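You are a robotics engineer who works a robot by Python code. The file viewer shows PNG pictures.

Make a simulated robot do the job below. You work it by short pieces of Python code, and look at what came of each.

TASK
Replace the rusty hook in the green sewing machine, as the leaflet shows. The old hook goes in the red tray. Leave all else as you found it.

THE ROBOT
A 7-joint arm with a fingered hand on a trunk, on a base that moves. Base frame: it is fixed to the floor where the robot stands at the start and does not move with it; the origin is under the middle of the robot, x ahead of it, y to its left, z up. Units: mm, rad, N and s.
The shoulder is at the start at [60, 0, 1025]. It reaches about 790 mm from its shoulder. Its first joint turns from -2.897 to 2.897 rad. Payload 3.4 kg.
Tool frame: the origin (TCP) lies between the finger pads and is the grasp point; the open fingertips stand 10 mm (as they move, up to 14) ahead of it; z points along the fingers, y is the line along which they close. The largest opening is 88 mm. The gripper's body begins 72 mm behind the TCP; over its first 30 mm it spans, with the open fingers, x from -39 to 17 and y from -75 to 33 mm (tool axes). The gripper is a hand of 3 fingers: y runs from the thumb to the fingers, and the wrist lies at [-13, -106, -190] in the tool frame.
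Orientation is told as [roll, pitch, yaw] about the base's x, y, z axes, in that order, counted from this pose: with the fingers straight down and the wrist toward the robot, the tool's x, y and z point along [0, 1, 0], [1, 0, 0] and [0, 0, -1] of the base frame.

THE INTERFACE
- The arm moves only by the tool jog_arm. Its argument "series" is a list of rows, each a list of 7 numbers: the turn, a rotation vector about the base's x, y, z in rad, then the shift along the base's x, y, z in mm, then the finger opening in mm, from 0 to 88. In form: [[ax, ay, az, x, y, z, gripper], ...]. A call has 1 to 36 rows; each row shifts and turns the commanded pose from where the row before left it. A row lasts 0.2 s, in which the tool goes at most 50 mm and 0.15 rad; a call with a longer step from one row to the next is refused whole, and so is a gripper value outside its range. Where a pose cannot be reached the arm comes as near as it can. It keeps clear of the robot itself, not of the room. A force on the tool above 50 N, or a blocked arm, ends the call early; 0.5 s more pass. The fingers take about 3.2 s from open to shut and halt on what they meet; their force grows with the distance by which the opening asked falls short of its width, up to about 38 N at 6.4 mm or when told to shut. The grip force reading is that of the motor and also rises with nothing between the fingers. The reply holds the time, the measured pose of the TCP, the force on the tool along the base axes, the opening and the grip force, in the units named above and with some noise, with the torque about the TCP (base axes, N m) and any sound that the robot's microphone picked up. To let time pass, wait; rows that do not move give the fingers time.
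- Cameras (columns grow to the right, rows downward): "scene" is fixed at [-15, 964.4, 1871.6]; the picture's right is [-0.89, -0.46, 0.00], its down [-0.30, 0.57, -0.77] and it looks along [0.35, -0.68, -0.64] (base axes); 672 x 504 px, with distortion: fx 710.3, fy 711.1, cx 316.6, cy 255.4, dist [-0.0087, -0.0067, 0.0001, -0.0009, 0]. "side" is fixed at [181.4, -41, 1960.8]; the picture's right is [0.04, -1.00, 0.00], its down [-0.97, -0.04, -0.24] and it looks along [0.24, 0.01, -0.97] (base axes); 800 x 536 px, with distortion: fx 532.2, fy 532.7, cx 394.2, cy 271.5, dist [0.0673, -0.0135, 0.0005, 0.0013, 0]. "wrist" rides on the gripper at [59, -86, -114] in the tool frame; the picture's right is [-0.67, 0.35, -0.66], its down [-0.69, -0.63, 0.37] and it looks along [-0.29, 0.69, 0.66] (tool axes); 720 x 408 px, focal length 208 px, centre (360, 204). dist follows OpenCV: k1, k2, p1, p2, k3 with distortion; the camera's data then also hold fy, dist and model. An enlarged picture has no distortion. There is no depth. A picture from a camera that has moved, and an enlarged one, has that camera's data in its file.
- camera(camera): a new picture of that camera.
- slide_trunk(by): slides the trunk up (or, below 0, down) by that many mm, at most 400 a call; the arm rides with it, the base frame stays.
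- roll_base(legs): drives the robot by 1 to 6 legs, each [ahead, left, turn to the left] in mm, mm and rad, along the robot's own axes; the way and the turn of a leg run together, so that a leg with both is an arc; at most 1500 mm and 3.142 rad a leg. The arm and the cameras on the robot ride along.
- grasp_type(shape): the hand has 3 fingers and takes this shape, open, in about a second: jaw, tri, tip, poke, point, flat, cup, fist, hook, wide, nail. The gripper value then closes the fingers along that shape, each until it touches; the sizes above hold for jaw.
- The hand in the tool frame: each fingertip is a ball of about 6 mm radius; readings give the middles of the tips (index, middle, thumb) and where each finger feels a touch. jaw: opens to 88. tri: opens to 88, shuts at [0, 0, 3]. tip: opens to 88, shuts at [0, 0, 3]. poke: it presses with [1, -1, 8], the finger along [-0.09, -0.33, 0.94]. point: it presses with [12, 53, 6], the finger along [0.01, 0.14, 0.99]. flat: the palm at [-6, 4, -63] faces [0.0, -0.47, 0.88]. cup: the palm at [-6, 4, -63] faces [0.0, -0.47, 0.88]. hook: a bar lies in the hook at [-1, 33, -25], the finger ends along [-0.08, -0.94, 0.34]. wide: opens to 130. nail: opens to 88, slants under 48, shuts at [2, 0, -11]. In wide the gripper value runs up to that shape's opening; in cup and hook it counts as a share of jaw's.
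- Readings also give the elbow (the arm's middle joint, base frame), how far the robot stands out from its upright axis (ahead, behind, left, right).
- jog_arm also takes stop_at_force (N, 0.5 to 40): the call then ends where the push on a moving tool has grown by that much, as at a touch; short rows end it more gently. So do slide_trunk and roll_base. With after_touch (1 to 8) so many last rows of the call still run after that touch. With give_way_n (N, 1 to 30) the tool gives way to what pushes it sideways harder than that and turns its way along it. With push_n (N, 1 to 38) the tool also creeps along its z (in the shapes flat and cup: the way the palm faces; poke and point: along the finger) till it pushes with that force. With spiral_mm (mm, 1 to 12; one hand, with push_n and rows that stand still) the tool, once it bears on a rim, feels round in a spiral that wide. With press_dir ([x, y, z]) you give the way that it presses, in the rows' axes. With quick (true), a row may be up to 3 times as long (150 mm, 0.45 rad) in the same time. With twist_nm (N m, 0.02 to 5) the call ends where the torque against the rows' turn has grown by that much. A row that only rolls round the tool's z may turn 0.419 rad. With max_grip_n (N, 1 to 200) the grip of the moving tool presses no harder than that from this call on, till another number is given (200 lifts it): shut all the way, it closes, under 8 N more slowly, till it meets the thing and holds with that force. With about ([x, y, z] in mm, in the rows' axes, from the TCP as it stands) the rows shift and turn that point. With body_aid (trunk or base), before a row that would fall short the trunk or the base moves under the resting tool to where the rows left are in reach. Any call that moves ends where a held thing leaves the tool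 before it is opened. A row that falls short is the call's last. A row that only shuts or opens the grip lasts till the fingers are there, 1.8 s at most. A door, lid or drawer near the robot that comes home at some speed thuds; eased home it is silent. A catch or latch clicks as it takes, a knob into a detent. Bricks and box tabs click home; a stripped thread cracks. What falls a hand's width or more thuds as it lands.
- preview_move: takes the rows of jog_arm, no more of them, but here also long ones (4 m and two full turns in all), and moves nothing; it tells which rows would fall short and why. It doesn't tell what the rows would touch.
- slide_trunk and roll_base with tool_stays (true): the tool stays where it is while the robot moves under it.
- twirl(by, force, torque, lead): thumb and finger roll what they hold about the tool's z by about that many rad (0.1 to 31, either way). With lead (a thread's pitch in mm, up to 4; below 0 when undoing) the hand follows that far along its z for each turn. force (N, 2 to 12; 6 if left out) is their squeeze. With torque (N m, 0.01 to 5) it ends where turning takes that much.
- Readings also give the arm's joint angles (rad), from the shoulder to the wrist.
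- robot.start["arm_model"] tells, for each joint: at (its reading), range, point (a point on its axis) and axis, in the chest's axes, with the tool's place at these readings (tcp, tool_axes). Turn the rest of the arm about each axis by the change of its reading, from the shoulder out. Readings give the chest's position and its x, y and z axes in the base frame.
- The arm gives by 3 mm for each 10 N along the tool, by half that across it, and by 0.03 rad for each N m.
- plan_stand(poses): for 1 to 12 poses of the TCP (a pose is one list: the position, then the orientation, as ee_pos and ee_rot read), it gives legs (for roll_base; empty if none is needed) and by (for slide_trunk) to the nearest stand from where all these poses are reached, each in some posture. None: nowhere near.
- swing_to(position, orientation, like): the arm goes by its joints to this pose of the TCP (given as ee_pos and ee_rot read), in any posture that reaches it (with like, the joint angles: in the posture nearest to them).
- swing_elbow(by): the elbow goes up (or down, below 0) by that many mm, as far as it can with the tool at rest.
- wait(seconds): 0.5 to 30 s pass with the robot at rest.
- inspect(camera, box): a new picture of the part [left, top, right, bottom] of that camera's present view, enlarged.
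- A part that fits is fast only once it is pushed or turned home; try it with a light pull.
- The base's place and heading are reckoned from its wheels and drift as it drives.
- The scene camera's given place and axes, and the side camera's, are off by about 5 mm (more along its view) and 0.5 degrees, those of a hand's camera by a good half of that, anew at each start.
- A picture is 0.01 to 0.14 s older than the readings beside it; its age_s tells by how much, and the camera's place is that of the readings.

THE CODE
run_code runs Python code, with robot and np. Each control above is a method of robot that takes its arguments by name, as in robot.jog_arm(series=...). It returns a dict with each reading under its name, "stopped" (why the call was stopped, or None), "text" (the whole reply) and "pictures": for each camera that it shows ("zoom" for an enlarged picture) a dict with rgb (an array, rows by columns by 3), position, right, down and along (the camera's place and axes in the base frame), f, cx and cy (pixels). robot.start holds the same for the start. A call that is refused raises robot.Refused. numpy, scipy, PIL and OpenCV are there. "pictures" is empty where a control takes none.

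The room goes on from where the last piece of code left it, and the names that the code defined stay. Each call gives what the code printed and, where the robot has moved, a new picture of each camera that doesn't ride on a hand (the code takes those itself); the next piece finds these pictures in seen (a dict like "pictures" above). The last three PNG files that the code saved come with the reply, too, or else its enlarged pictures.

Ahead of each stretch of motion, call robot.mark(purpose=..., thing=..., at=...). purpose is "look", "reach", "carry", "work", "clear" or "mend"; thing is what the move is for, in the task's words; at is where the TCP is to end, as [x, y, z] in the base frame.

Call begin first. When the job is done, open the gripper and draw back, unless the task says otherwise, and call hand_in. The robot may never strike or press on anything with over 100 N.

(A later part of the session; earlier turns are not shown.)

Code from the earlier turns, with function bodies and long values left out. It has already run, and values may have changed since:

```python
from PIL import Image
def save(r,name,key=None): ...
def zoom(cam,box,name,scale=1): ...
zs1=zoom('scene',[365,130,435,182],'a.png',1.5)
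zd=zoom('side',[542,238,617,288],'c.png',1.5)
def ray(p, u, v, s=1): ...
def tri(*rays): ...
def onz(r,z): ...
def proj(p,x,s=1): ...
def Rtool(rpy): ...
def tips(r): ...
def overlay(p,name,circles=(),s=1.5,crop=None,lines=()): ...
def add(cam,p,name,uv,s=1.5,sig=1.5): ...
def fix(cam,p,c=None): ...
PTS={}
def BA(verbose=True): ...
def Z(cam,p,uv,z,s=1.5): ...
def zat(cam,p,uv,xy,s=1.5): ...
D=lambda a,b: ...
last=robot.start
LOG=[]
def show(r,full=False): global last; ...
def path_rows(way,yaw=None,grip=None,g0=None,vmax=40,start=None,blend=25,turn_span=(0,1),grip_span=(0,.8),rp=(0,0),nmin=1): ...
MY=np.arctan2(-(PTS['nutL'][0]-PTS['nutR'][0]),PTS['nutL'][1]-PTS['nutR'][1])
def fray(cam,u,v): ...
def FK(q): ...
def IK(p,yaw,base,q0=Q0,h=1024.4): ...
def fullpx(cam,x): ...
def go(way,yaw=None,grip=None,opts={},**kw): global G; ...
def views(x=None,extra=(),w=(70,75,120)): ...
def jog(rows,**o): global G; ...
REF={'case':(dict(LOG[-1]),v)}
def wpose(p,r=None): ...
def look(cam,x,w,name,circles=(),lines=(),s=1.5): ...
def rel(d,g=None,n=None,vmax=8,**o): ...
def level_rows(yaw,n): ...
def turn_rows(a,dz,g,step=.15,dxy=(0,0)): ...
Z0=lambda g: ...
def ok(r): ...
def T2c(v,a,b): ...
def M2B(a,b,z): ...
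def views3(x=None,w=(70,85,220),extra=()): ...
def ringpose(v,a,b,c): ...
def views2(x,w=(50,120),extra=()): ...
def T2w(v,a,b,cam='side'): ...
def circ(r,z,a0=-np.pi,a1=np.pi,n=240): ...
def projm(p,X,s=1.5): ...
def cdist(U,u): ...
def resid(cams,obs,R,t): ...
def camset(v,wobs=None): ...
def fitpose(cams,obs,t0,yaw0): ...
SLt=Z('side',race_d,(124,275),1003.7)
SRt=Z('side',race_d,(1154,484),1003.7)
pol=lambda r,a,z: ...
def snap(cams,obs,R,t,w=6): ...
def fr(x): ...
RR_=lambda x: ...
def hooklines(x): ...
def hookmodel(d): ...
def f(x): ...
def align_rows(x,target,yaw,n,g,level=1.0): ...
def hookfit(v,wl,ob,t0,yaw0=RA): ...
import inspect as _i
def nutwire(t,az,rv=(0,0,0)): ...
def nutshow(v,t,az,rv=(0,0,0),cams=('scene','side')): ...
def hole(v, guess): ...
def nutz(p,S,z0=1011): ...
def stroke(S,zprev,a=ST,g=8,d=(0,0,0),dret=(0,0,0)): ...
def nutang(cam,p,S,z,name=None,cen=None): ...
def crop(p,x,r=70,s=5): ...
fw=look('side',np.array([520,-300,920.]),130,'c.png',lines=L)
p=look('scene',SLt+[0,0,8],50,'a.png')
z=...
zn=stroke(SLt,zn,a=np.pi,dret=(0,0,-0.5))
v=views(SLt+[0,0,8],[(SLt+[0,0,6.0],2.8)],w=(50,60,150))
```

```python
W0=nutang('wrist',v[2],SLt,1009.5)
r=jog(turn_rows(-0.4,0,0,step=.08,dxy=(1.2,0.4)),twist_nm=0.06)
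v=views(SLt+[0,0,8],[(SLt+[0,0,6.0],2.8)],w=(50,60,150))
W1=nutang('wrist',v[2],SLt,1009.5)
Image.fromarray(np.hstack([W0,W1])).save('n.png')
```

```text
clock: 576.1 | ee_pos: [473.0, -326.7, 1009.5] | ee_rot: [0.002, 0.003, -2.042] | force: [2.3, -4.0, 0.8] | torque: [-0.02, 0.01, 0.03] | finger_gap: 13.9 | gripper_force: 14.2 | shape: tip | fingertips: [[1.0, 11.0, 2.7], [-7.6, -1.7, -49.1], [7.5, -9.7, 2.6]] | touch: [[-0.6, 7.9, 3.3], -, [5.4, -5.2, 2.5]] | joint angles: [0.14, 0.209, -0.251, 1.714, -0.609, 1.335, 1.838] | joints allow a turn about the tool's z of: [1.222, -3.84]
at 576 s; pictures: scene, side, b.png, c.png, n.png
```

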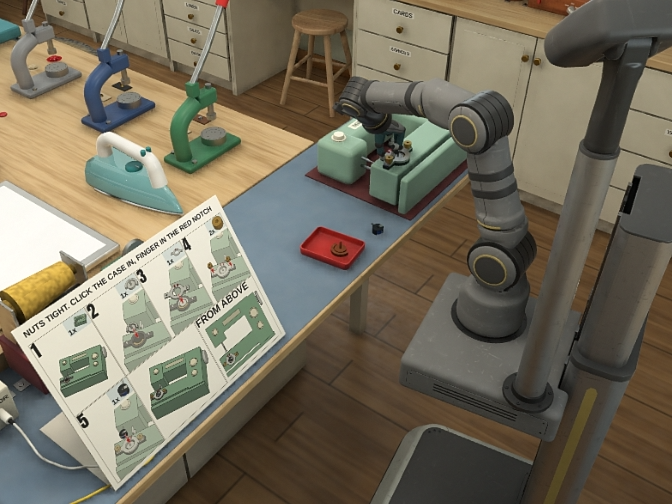

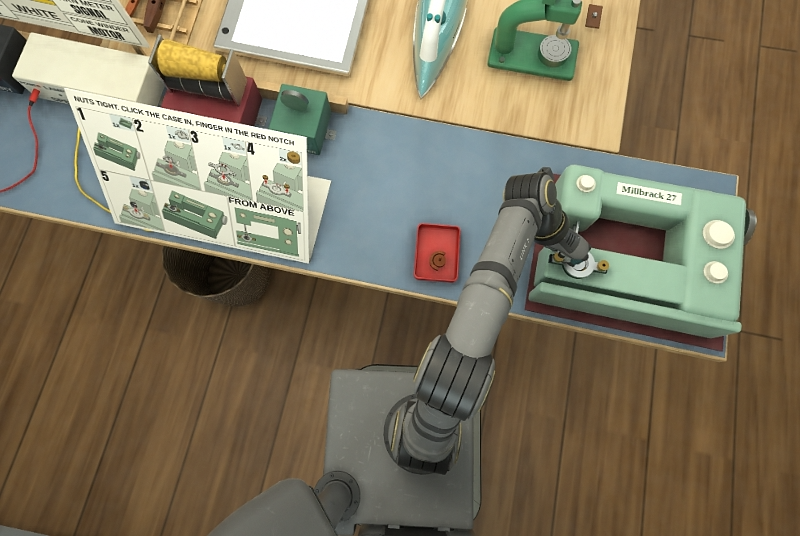

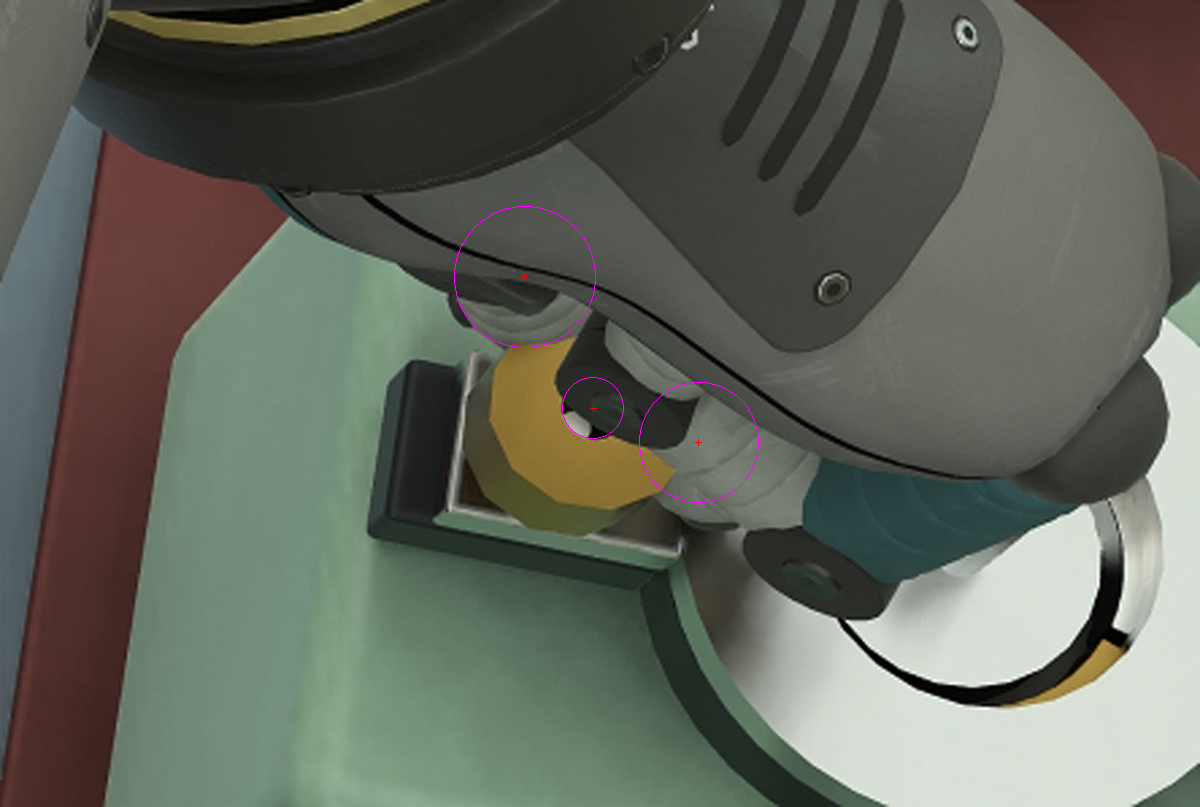

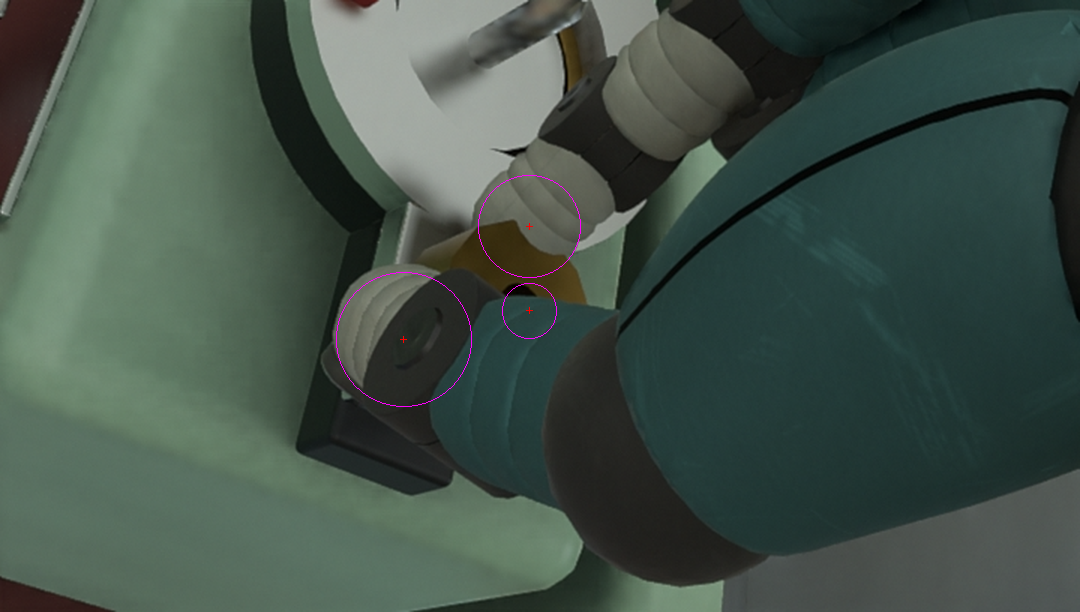

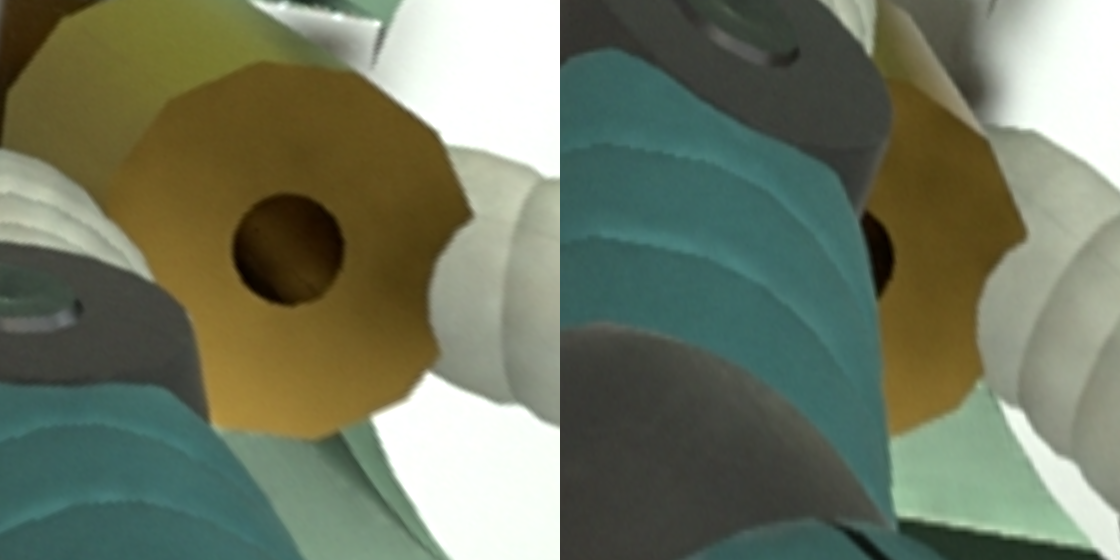

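```python
robot.mark(purpose='clear',thing='second brass nut',at=[471,-326,1040])
jog([[0,0,0,-0.8,0,0,30]])
v=views(SLt+[0,0,8],[(SLt+[0,0,6.0],2.8)],w=(50,60,150))
print(nutz(v[0],SLt,1009.6),nutz(v[0],SRt,1009.6))
c=onz(ray(fix('scene',zs1),335.5,252.5,1),1005)
p2=look('scene',c,70,'b.png');print(nutz(p2,SLt,1009.6),nutz(p2,SRt,1009.6),'start',nutz(zs1,SLt,1009.6))
pr=look('side',SRt,60,'c.png')
Image.fromarray((np.hstack([nutang('side',v[1],SLt,1009.6),nutang('side',pr,SRt,1009.6),nutang('side',zd,SLt,1009.7)])*.8).astype(np.uint8)).save('n.png')
```

```text
clock: 578.1 | ee_pos: [469.3, -325.9, 1009.0] | ee_rot: [0.0, 0.005, -2.042] | force: [-1.1, -0.1, -0.4] | torque: [0.01, -0.02, -0.01] | finger_gap: 31.9 | gripper_force: 0.1 | shape: tip | fingertips: [[0.3, 21.0, 3.2], [-7.0, -3.2, -40.0], [0.7, -21.7, 1.4]] | joint angles: [0.14, 0.204, -0.251, 1.719, -0.609, 1.335, 1.836] | joints allow a turn about the tool's z of: [1.222, -3.84]
(array([503.7, 392.6]), array([ 470.85, -326.5 , 1009.72]), np.int64(1023)) (array([878. ,  94.9]), array([ 457.41, -405.62, 1009.67]), np.int64(930))
(array([344.8, 396.8]), array([ 470.88, -326.49, 1009.69]), np.int64(516)) (array([612.2, 184.2]), array([ 457.44, -405.61, 1009.63]), np.int64(477)) start (array([344.7, 396.6]), array([ 470.9 , -326.48, 1009.74]), np.int64(519))
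at 578 s; pictures: scene, side, b.png, c.png, n.png
```

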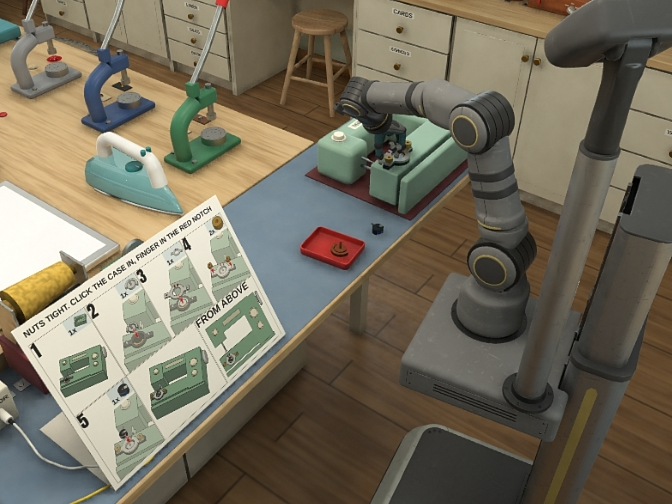

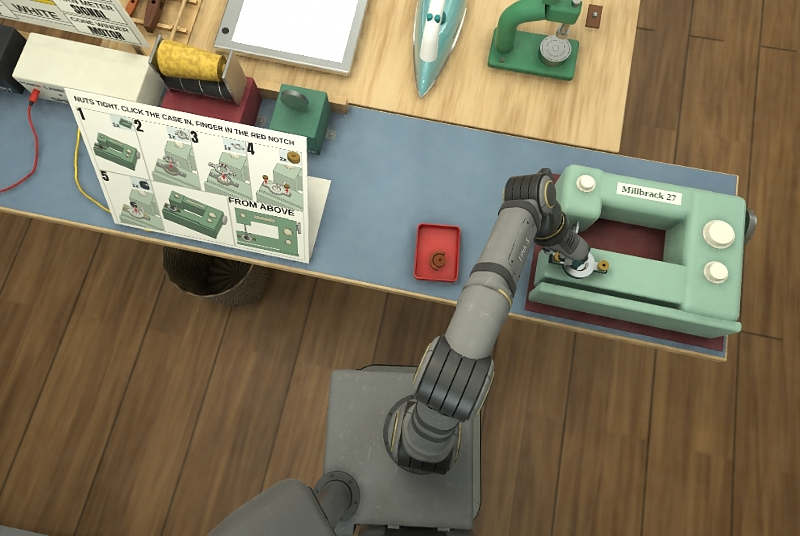

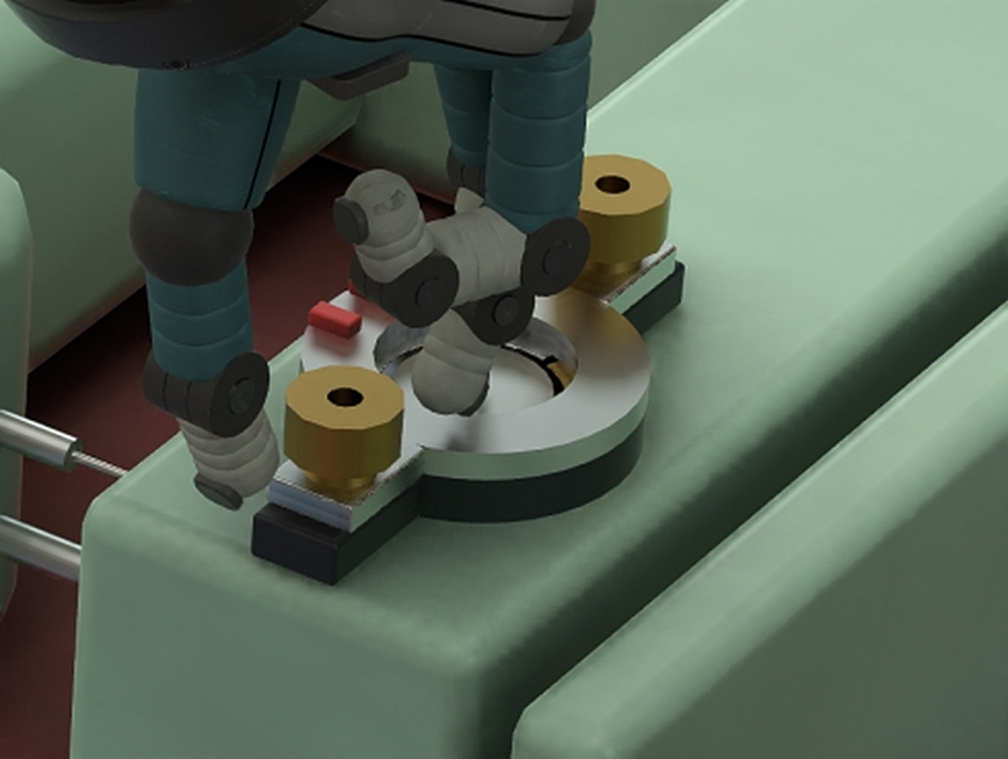

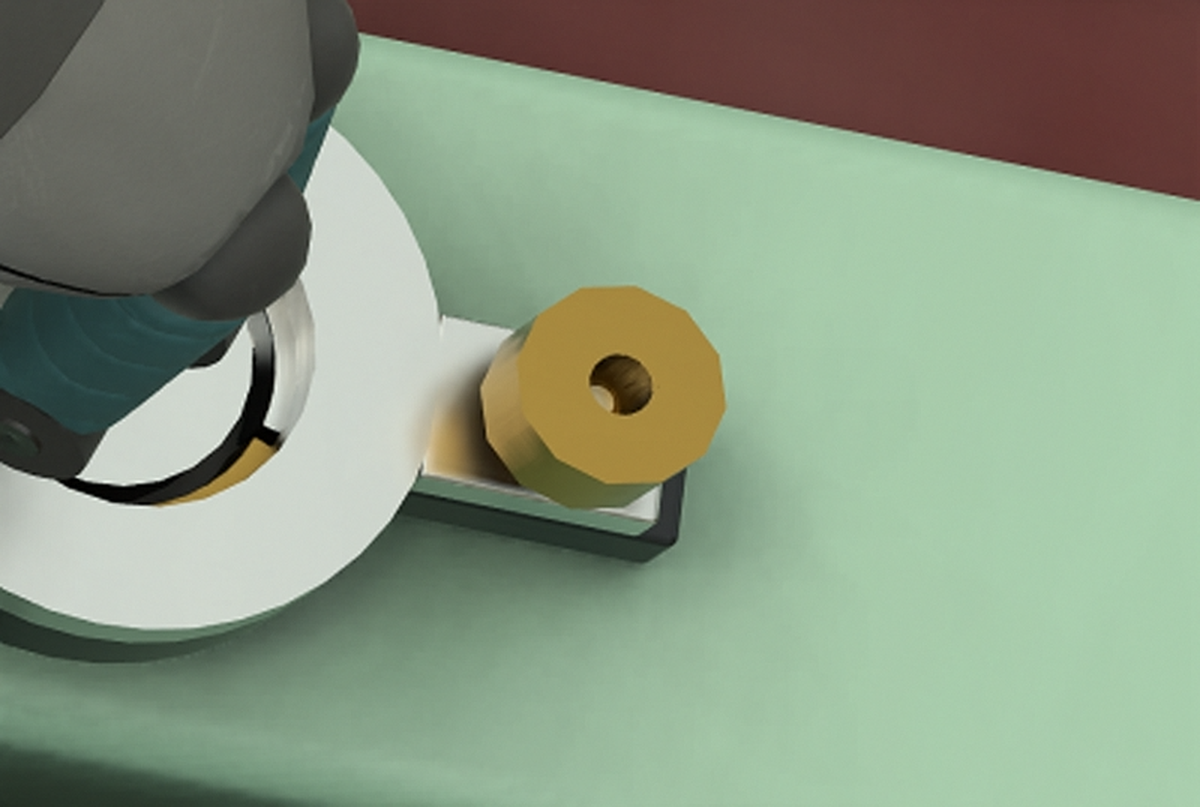

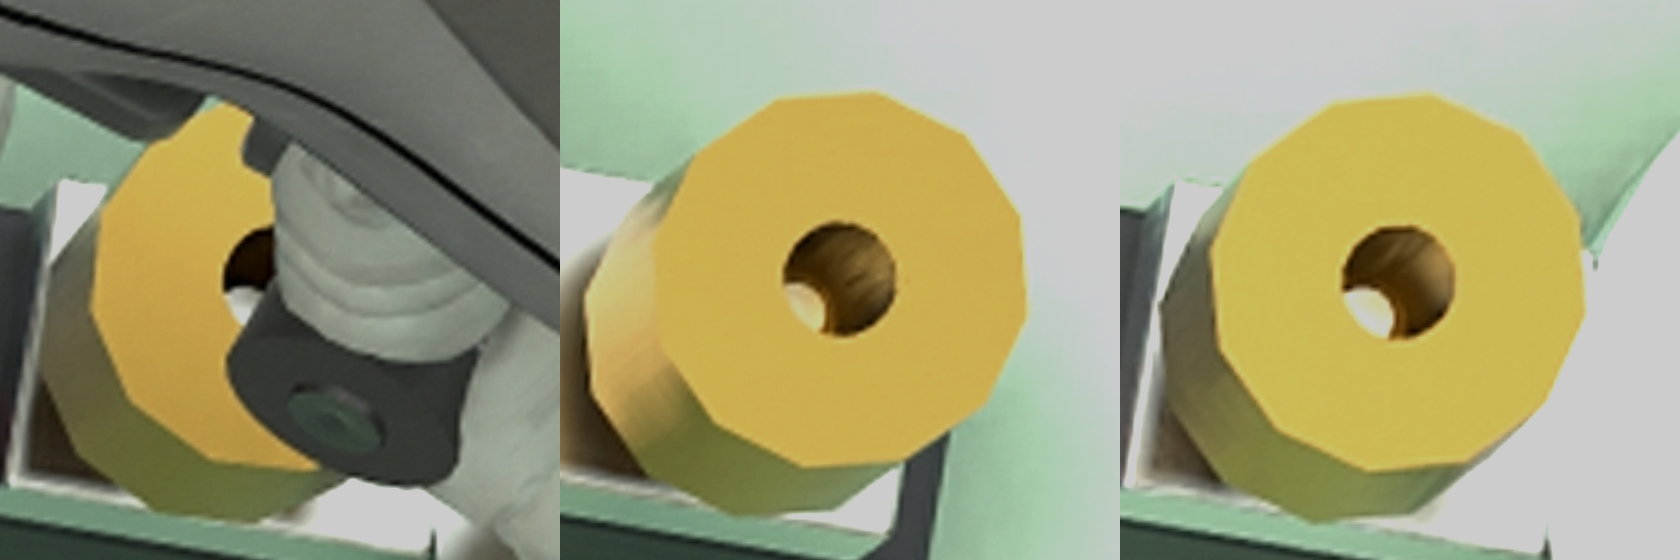

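```python
CT=np.array([445.5,-219.8,894])
cv=[look('scene',CT,40,'a.png',[(CT,13)]),look('side',CT,45,'b.png',[(CT,13)])]
overlay(fix('side',zd),'c.png',(),1.5)
print([type(x) for x in REF['case']],[list(x.keys())[:8] for x in REF['case'] if isinstance(x,dict)])
print({k:np.round(x,1) for k,x in PTS.items()})
for i in (5,6,7,8): print(LOG[i]['text'].replace('\n',' | ')[:520])
```

```text
[<class 'dict'>, <class 'tuple'>] [['stopped', 'text', 'clock', 'ee_pos', 'ee_rot', 'force', 'mean force', 'torque']]
{'hA': array([719.9, -18. , 885.4]), 'hB': array([759.6, -27.5, 885.4]), 'hpin': array([740.9, -18.2, 905. ]), 'i0': array([ 322.5, -311.4, 1185.8]), 'latch': array([ 462.5, -373.9, 1007.2]), 'm0': array([ 323.4, -325.9, 1185.8]), 'nutL': array([ 470.8, -326.4, 1009.8]), 'nutR': array([ 457.3, -405.4, 1009.8]), 'pin': array([ 464.1, -366. , 1010.5]), 'redL': array([ 488. , -363.8,  999.4]), 'redR': array([ 485.7, -375.5, 1000. ]), 't0': array([ 223.2, -316.3, 1187.3]), 'earLf': array([ 479.7, -318.9,  996.9]), 'earLn': array([ 464.7, -316.6,  996.9]), 'earRn': array([ 448.3, -412.9,  996.9]), 'knob': array([ 629.2, -389.3,  992.8]), 'matA': array([ 698.4, -342.7,  882.5]), 'matB': array([ 392.8, -290.6,  882.4]), 'i1': array([ 405.8, -404.9, 1186.4]), 'm1': array([ 353.3, -414.5, 1223.1]), 't1': array([ 306.7, -405.8, 1186.6]), 'i2': array([ 479.2, -347.2, 1027.1]), 't2': array([ 448.1, -382.2, 1027.9])}
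clock: 10.1 | ee_pos: [465.0, -366.7, 1006.3] | ee_rot: [0.001, 0.0, 0.843] | force: [0.1, -2.5, 1.2] | mean force: [-0.02, -1.61, 1.21] | torque: [-0.03, 0.0, -0.01] | finger_gap: 21.6 | gripper_force: 13.7 | shape: tip | fingertips: [[-0.1, 15.6, 3.4], [-8.0, -3.0, -45.3], [0.4, -16.5, 2.2]] | touch: [[0.3, 13.0, 2.3], -, [0.6, -14.4, 3.4]] | joint angles: [1.131, 0.44, 0.244, 1.412, 0.534, 1.449, -1.852] | elbow: [213.7, -212.1, 1245.8] | joints allow a turn about the tool's z of: [1.571, -0.873] | trunk travel 
clock: 13.2 | ee_pos: [463.0, -365.3, 1042.4] | ee_rot: [0.001, 0.0, 0.843] | force: [0.2, 0.1, -0.4] | torque: [0.01, -0.03, -0.02] | finger_gap: 21.4 | gripper_force: 6.6 | shape: tip | fingertips: [[-0.3, 17.0, 2.6], [-7.6, -2.2, -48.7], [0.4, -16.5, 2.2]] | touch: [[0.7, 12.4, 2.6], -, [1.1, -11.9, 2.6]] | joint angles: [1.131, 0.417, 0.244, 1.33, 0.536, 1.536, -1.798] | elbow: [210.4, -208.3, 1248.9] | joints allow a turn about the tool's z of: [3.665, -0.698] | trunk travel left (down, up): [-498.0, 92.0] | r
clock: 15.8 | ee_pos: [445.9, -222.2, 899.3] | ee_rot: [0.002, -0.001, 0.4] | force: [0.1, -0.3, -0.3] | torque: [-0.03, 0.02, 0.0] | finger_gap: 21.5 | gripper_force: 6.2 | shape: tip | fingertips: [[0.2, 15.9, 3.6], [-7.6, -2.2, -48.7], [0.4, -16.5, 2.2]] | touch: [[1.0, 13.2, 3.1], -, [0.8, -12.2, 1.6]] | joint angles: [1.007, 0.009, 0.281, 2.351, 0.962, 0.723, -1.852] | elbow: [171.8, -111.7, 1285.8] | joints allow a turn about the tool's z of: [0.698, -3.142] | trunk travel left (down, up): [-498.0, 92.0] | ro
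clock: 18.2 | ee_pos: [445.4, -219.8, 894.8] | ee_rot: [0.002, -0.001, 0.4] | force: [0.8, -0.7, 1.6] | torque: [-0.02, -0.01, 0.03] | finger_gap: 21.4 | gripper_force: 7.4 | shape: tip | fingertips: [[0.2, 15.9, 3.6], [-7.6, -2.2, -48.7], [-0.3, -16.6, 3.9]] | touch: [[1.5, 13.3, 3.3], -, [0.6, -12.3, 2.8]] | joint angles: [1.005, 0.019, 0.281, 2.36, 0.976, 0.709, -1.871] | elbow: [169.9, -113.5, 1283.7] | joints allow a turn about the tool's z of: [0.698, -3.142] | trunk travel left (down, up): [-498.0, 92.0] | r
at 578 s; pictures: a.png, b.png, c.png
```

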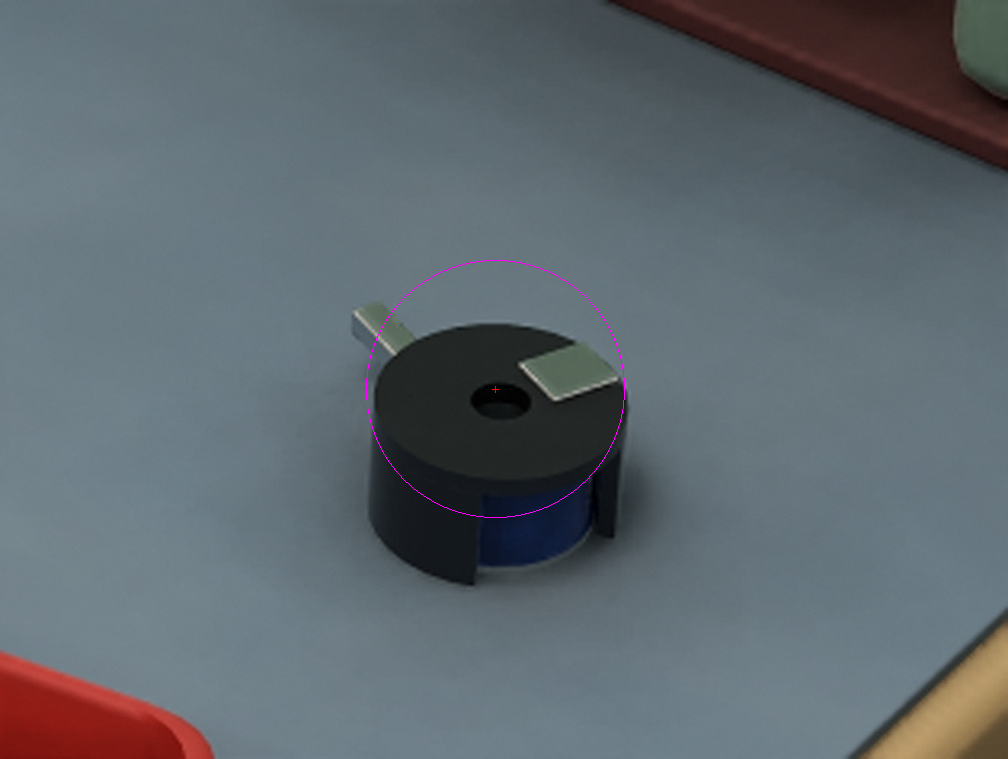

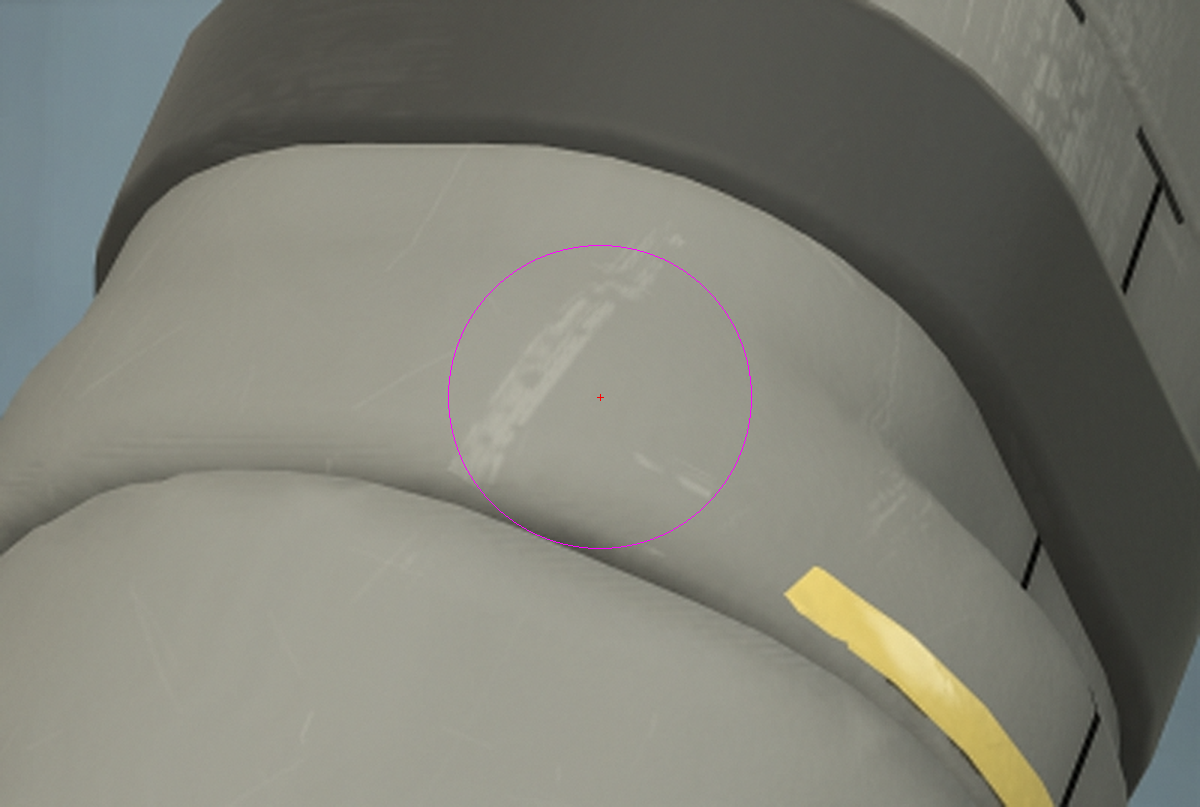

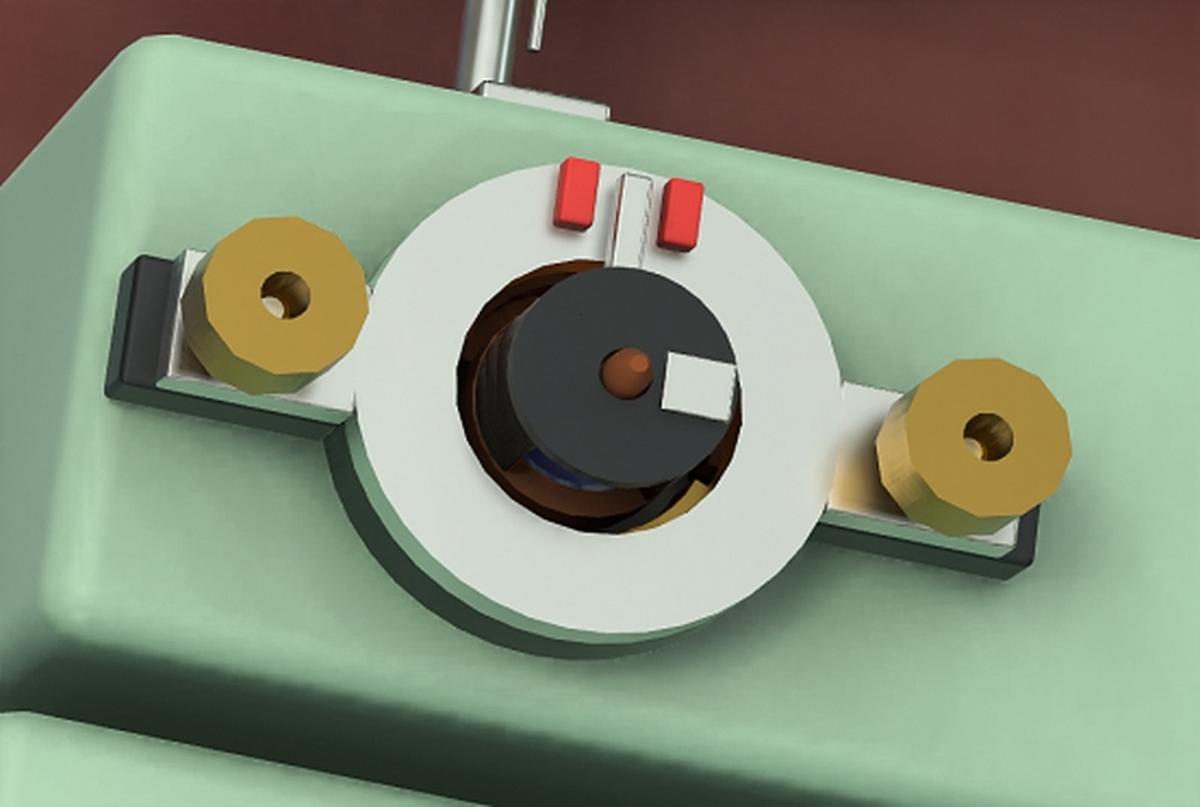

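```python
cc=T2c([cv[0],fw],(501,401),(217,755));ft=T2c([cv[0],fw],(365,307),(279,671));print(cc,ft)
d=ft[0]-cc[0];FA=np.arctan2(d[1],d[0]);print(d,np.linalg.norm(d[:2]),FA)
for k,p in zip('abc',REF['case'][1]):
    Image.fromarray(np.array(p['rgb']).astype(np.uint8)).save(k+'.png')
```

```text
(array([ 444.235, -218.64 ,  893.676]), [0.1552440070276281, 0.15524400702735622]) (array([ 465.517, -233.433,  888.057]), [0.169154432971433, 0.1691544329712914])
[ 21.282 -14.793  -5.619] 25.91881320050044 -0.6074275948585022
at 578 s; pictures: a.png, b.png, c.png
```

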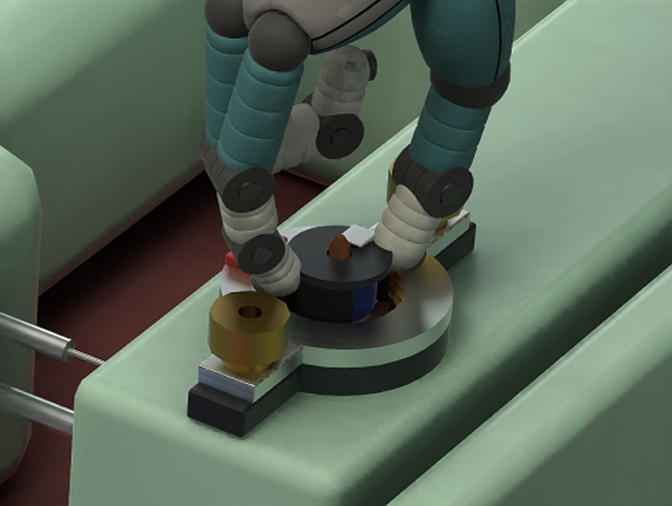

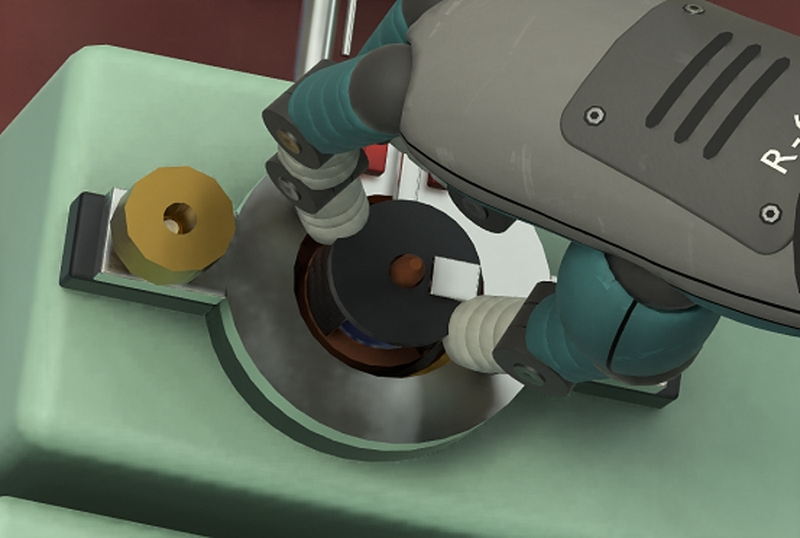

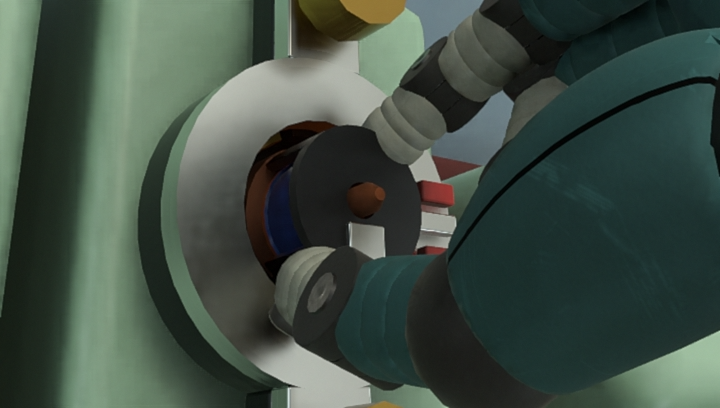

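```python
CC=cc[0];YG=FA+(0.843-MY)
robot.mark(purpose='reach',thing='bobbin case',at=[444.2,-218.6,894.7])
p=np.array(last['ee_pos'])
ok(go([[p[0],p[1],1045],[CC[0],CC[1],1030],[CC[0],CC[1],908]],YG,36,blend=40,turn_span=(0.05,.9),grip_span=(.25,.7)))
v=views(CC,[(CC,13)],w=(50,60,150))
print(tips(last))
```

```text
clock: 584.3 | ee_pos: [444.5, -219.7, 908.0] | ee_rot: [-0.001, -0.004, 0.401] | force: [0.8, 0.2, -1.1] | torque: [-0.02, -0.02, 0.0] | finger_gap: 36.6 | gripper_force: 0.0 | shape: tip | fingertips: [[-0.2, 24.0, 2.9], [-7.0, -3.2, -40.0], [0.4, -23.7, 2.1]] | joint angles: [-0.929, -0.808, -1.438, 2.351, -0.497, 0.56, -0.644] | joints allow a turn about the tool's z of: [0.698, -3.142]
Traceback (most recent call last):
  File "code133", line 5, in <module>
    v=views(CC,[(CC,13)],w=(50,60,150))
  File "code14", line 21, in views
    return look('scene',x,w[0],'a.png',cs),look('side',x,w[1],'b.png',cs),look('wrist',x,w[2],'c.png',cs)
                                                                          ~~~~^^^^^^^^^^^^^^^^^^^^^^^^^^^
  File "code21", line 11, in look
    overlay(fix(cam,p),name,circles,s,lines=lines);return p
    ~~~~~~~^^^^^^^^^^^^^^^^^^^^^^^^^^^^^^^^^^^^^^^
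  File "code7", line 14, in overlay
    d.ellipse([u[0]-rr,u[1]-rr,u[0]+rr,u[1]+rr],outline=(255,0,255))
    ~~~~~~~~~^^^^^^^^^^^^^^^^^^^^^^^^^^^^^^^^^^^^^^^^^^^^^^^^^^^^^^^
ValueError: x1 must be greater than or equal to x0
at 584 s; pictures: scene, side, a.png, b.png
```

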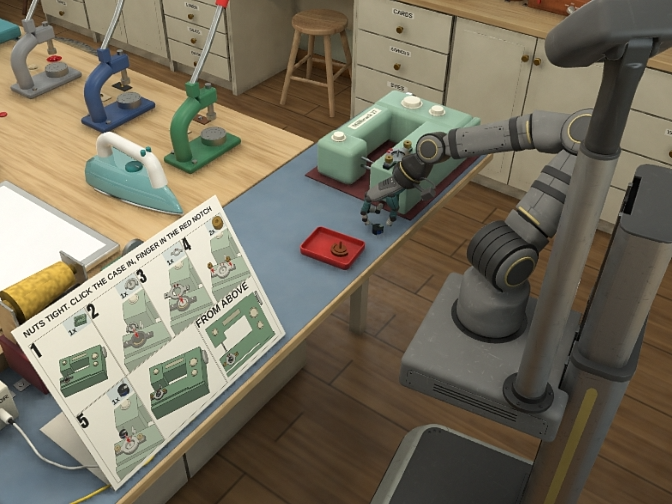

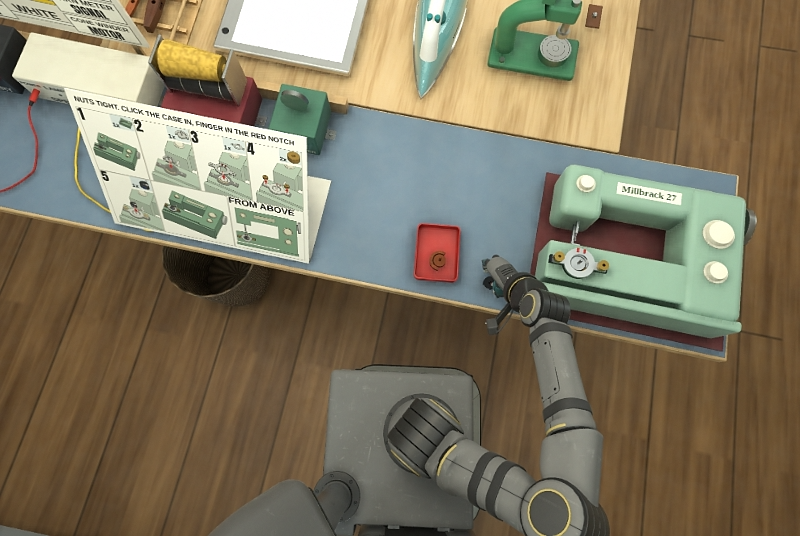

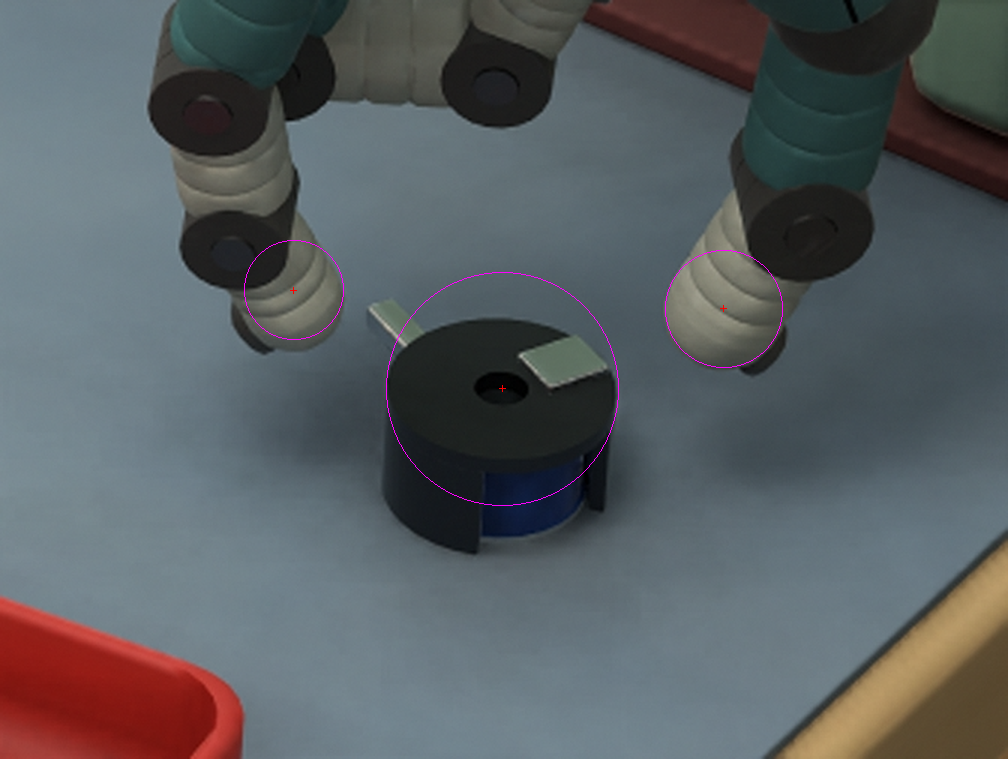

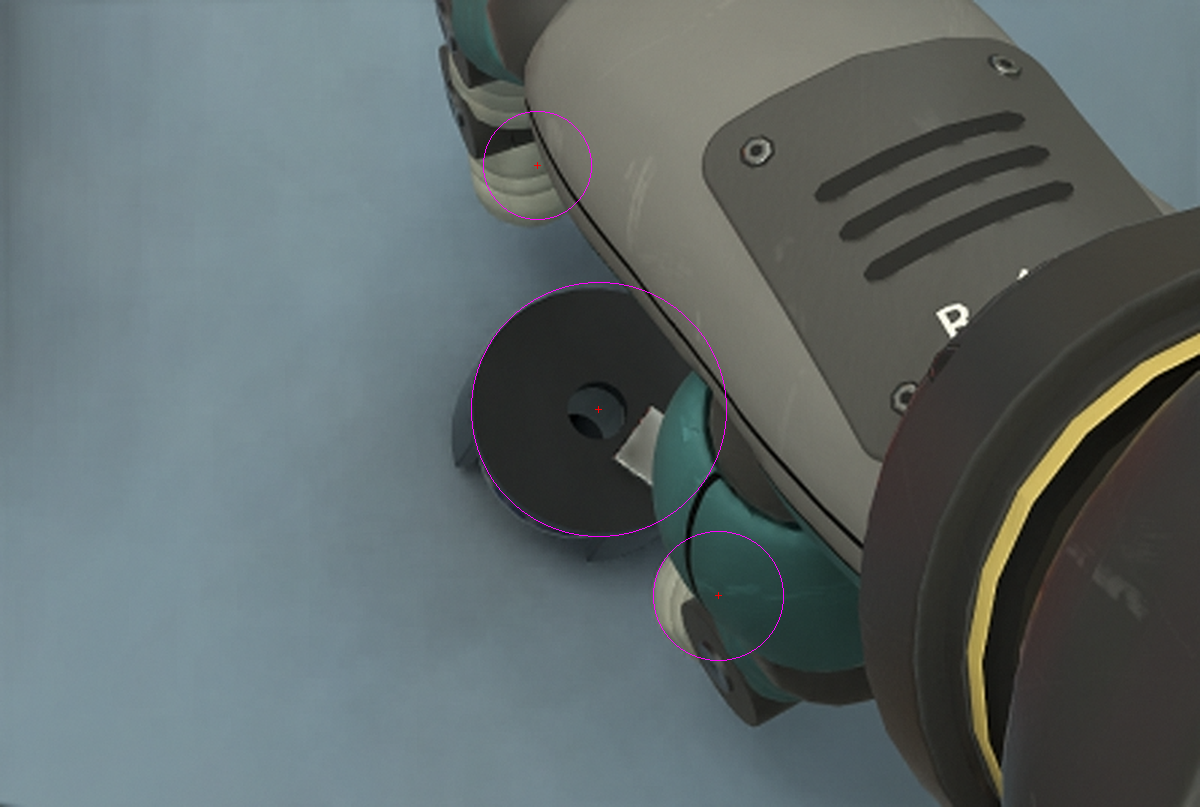

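```python
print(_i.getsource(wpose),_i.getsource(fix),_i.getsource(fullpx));print(last['text'])
t=tips(last);cs=[(t[0],5.5),(t[2],6.5)]
v=[look('scene',CC,50,'a.png',cs),look('side',CC,60,'b.png',cs)]
pi_=T2c(v,(290,298),(527,169));pt_=T2c(v,(724,310),(716,594));m=(pi_[0]+pt_[0])/2;print(pi_,pt_,m,CC-m)
```

```text
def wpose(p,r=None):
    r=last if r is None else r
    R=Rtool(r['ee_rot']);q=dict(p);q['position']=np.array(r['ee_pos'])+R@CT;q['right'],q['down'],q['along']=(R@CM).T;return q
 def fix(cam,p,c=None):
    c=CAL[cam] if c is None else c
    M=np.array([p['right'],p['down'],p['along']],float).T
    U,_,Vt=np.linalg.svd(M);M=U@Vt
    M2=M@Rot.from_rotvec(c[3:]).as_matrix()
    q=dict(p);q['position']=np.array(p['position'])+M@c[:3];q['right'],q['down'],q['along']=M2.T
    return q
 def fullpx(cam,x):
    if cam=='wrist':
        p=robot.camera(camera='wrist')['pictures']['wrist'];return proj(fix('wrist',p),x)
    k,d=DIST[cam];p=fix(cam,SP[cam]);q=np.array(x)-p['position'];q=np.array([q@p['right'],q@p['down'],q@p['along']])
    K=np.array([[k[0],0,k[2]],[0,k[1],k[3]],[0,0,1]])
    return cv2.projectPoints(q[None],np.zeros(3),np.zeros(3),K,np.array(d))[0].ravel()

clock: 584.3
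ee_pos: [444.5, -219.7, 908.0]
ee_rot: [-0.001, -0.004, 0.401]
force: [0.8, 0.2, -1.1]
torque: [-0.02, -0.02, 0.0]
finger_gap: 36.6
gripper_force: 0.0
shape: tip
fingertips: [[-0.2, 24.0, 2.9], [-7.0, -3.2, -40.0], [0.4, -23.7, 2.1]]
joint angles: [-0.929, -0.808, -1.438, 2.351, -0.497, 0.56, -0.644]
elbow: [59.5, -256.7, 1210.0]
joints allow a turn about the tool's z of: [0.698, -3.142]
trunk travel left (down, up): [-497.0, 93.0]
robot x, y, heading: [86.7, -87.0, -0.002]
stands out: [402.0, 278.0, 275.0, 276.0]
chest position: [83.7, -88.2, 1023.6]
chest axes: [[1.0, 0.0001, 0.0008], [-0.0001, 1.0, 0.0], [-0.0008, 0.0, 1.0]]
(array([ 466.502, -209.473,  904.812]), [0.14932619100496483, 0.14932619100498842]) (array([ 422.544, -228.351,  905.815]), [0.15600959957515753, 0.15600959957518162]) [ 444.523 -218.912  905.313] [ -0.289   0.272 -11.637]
at 584 s; pictures: a.png, b.png
```

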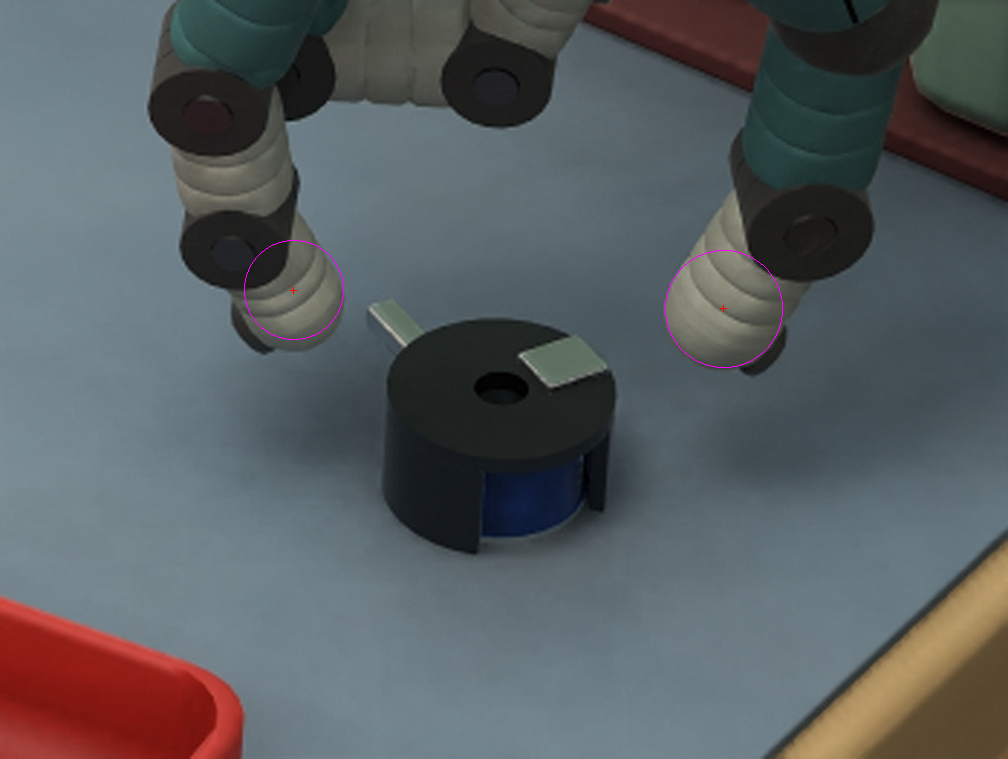

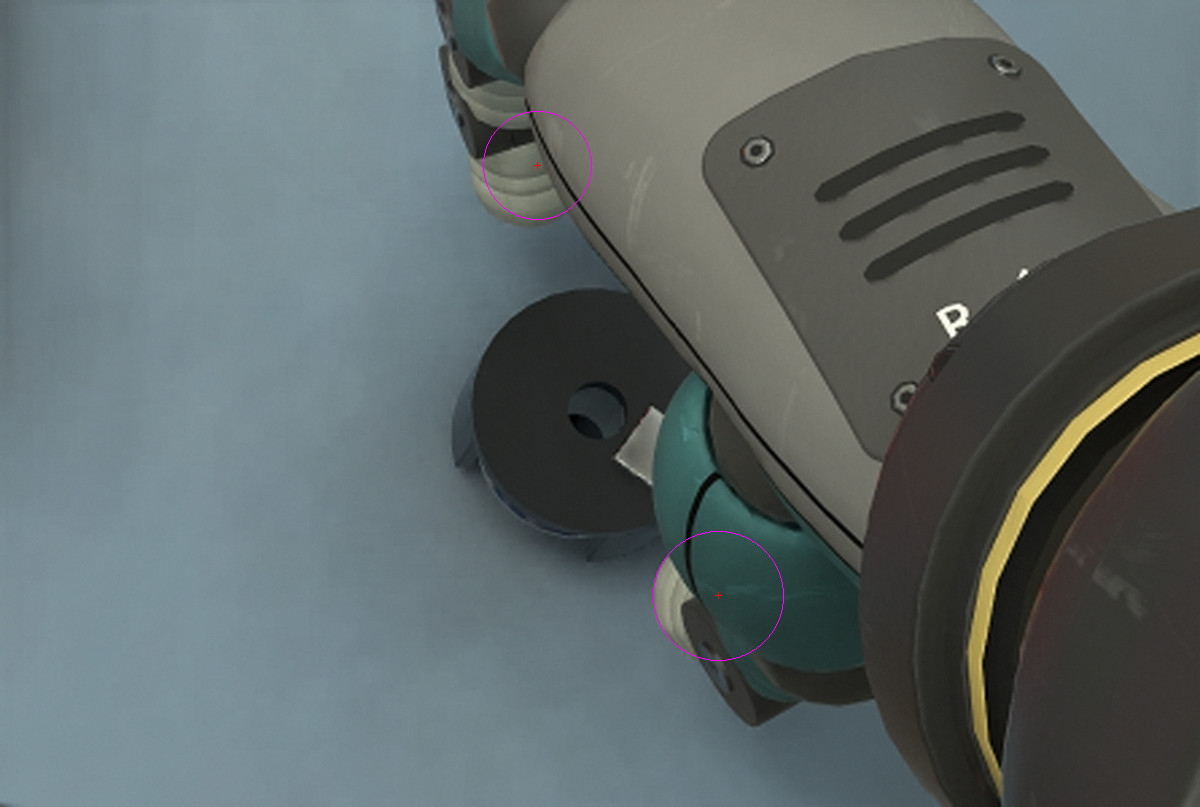

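```python
r0=[l for l in LOG if abs(l['clock']-360.5)<.06][0]
CT=Rtool(r0['ee_rot']).T@(REF['ring_on'][2]['position']-np.array(r0['ee_pos']));print(CT)
rel([-0.4,-0.1,-13.6],34,vmax=5,stop_at_force=3)
v=views(CC,[(CC,3)],w=(50,60,150))
print(tips(last))
```

```text
[  59.111  -85.692 -113.442]
clock: 586.4 | ee_pos: [447.6, -221.0, 893.2] | ee_rot: [-0.001, -0.004, 0.401] | force: [-0.3, -0.4, -0.3] | torque: [0.01, -0.02, 0.0] | finger_gap: 33.6 | gripper_force: 0.1 | shape: tip | fingertips: [[-0.2, 22.5, 3.4], [-7.0, -3.2, -40.0], [0.3, -23.0, 3.4]] | joint angles: [-0.97, -0.808, -1.506, 2.354, -0.517, 0.517, -0.656] | joints allow a turn about the tool's z of: [0.698, -3.142]
[[ 468.407 -212.399  889.89 ]
 [ 447.223 -228.719  933.194]
 [ 426.321 -229.699  889.708]]
at 586 s; pictures: scene, side, a.png, b.png, c.png
```

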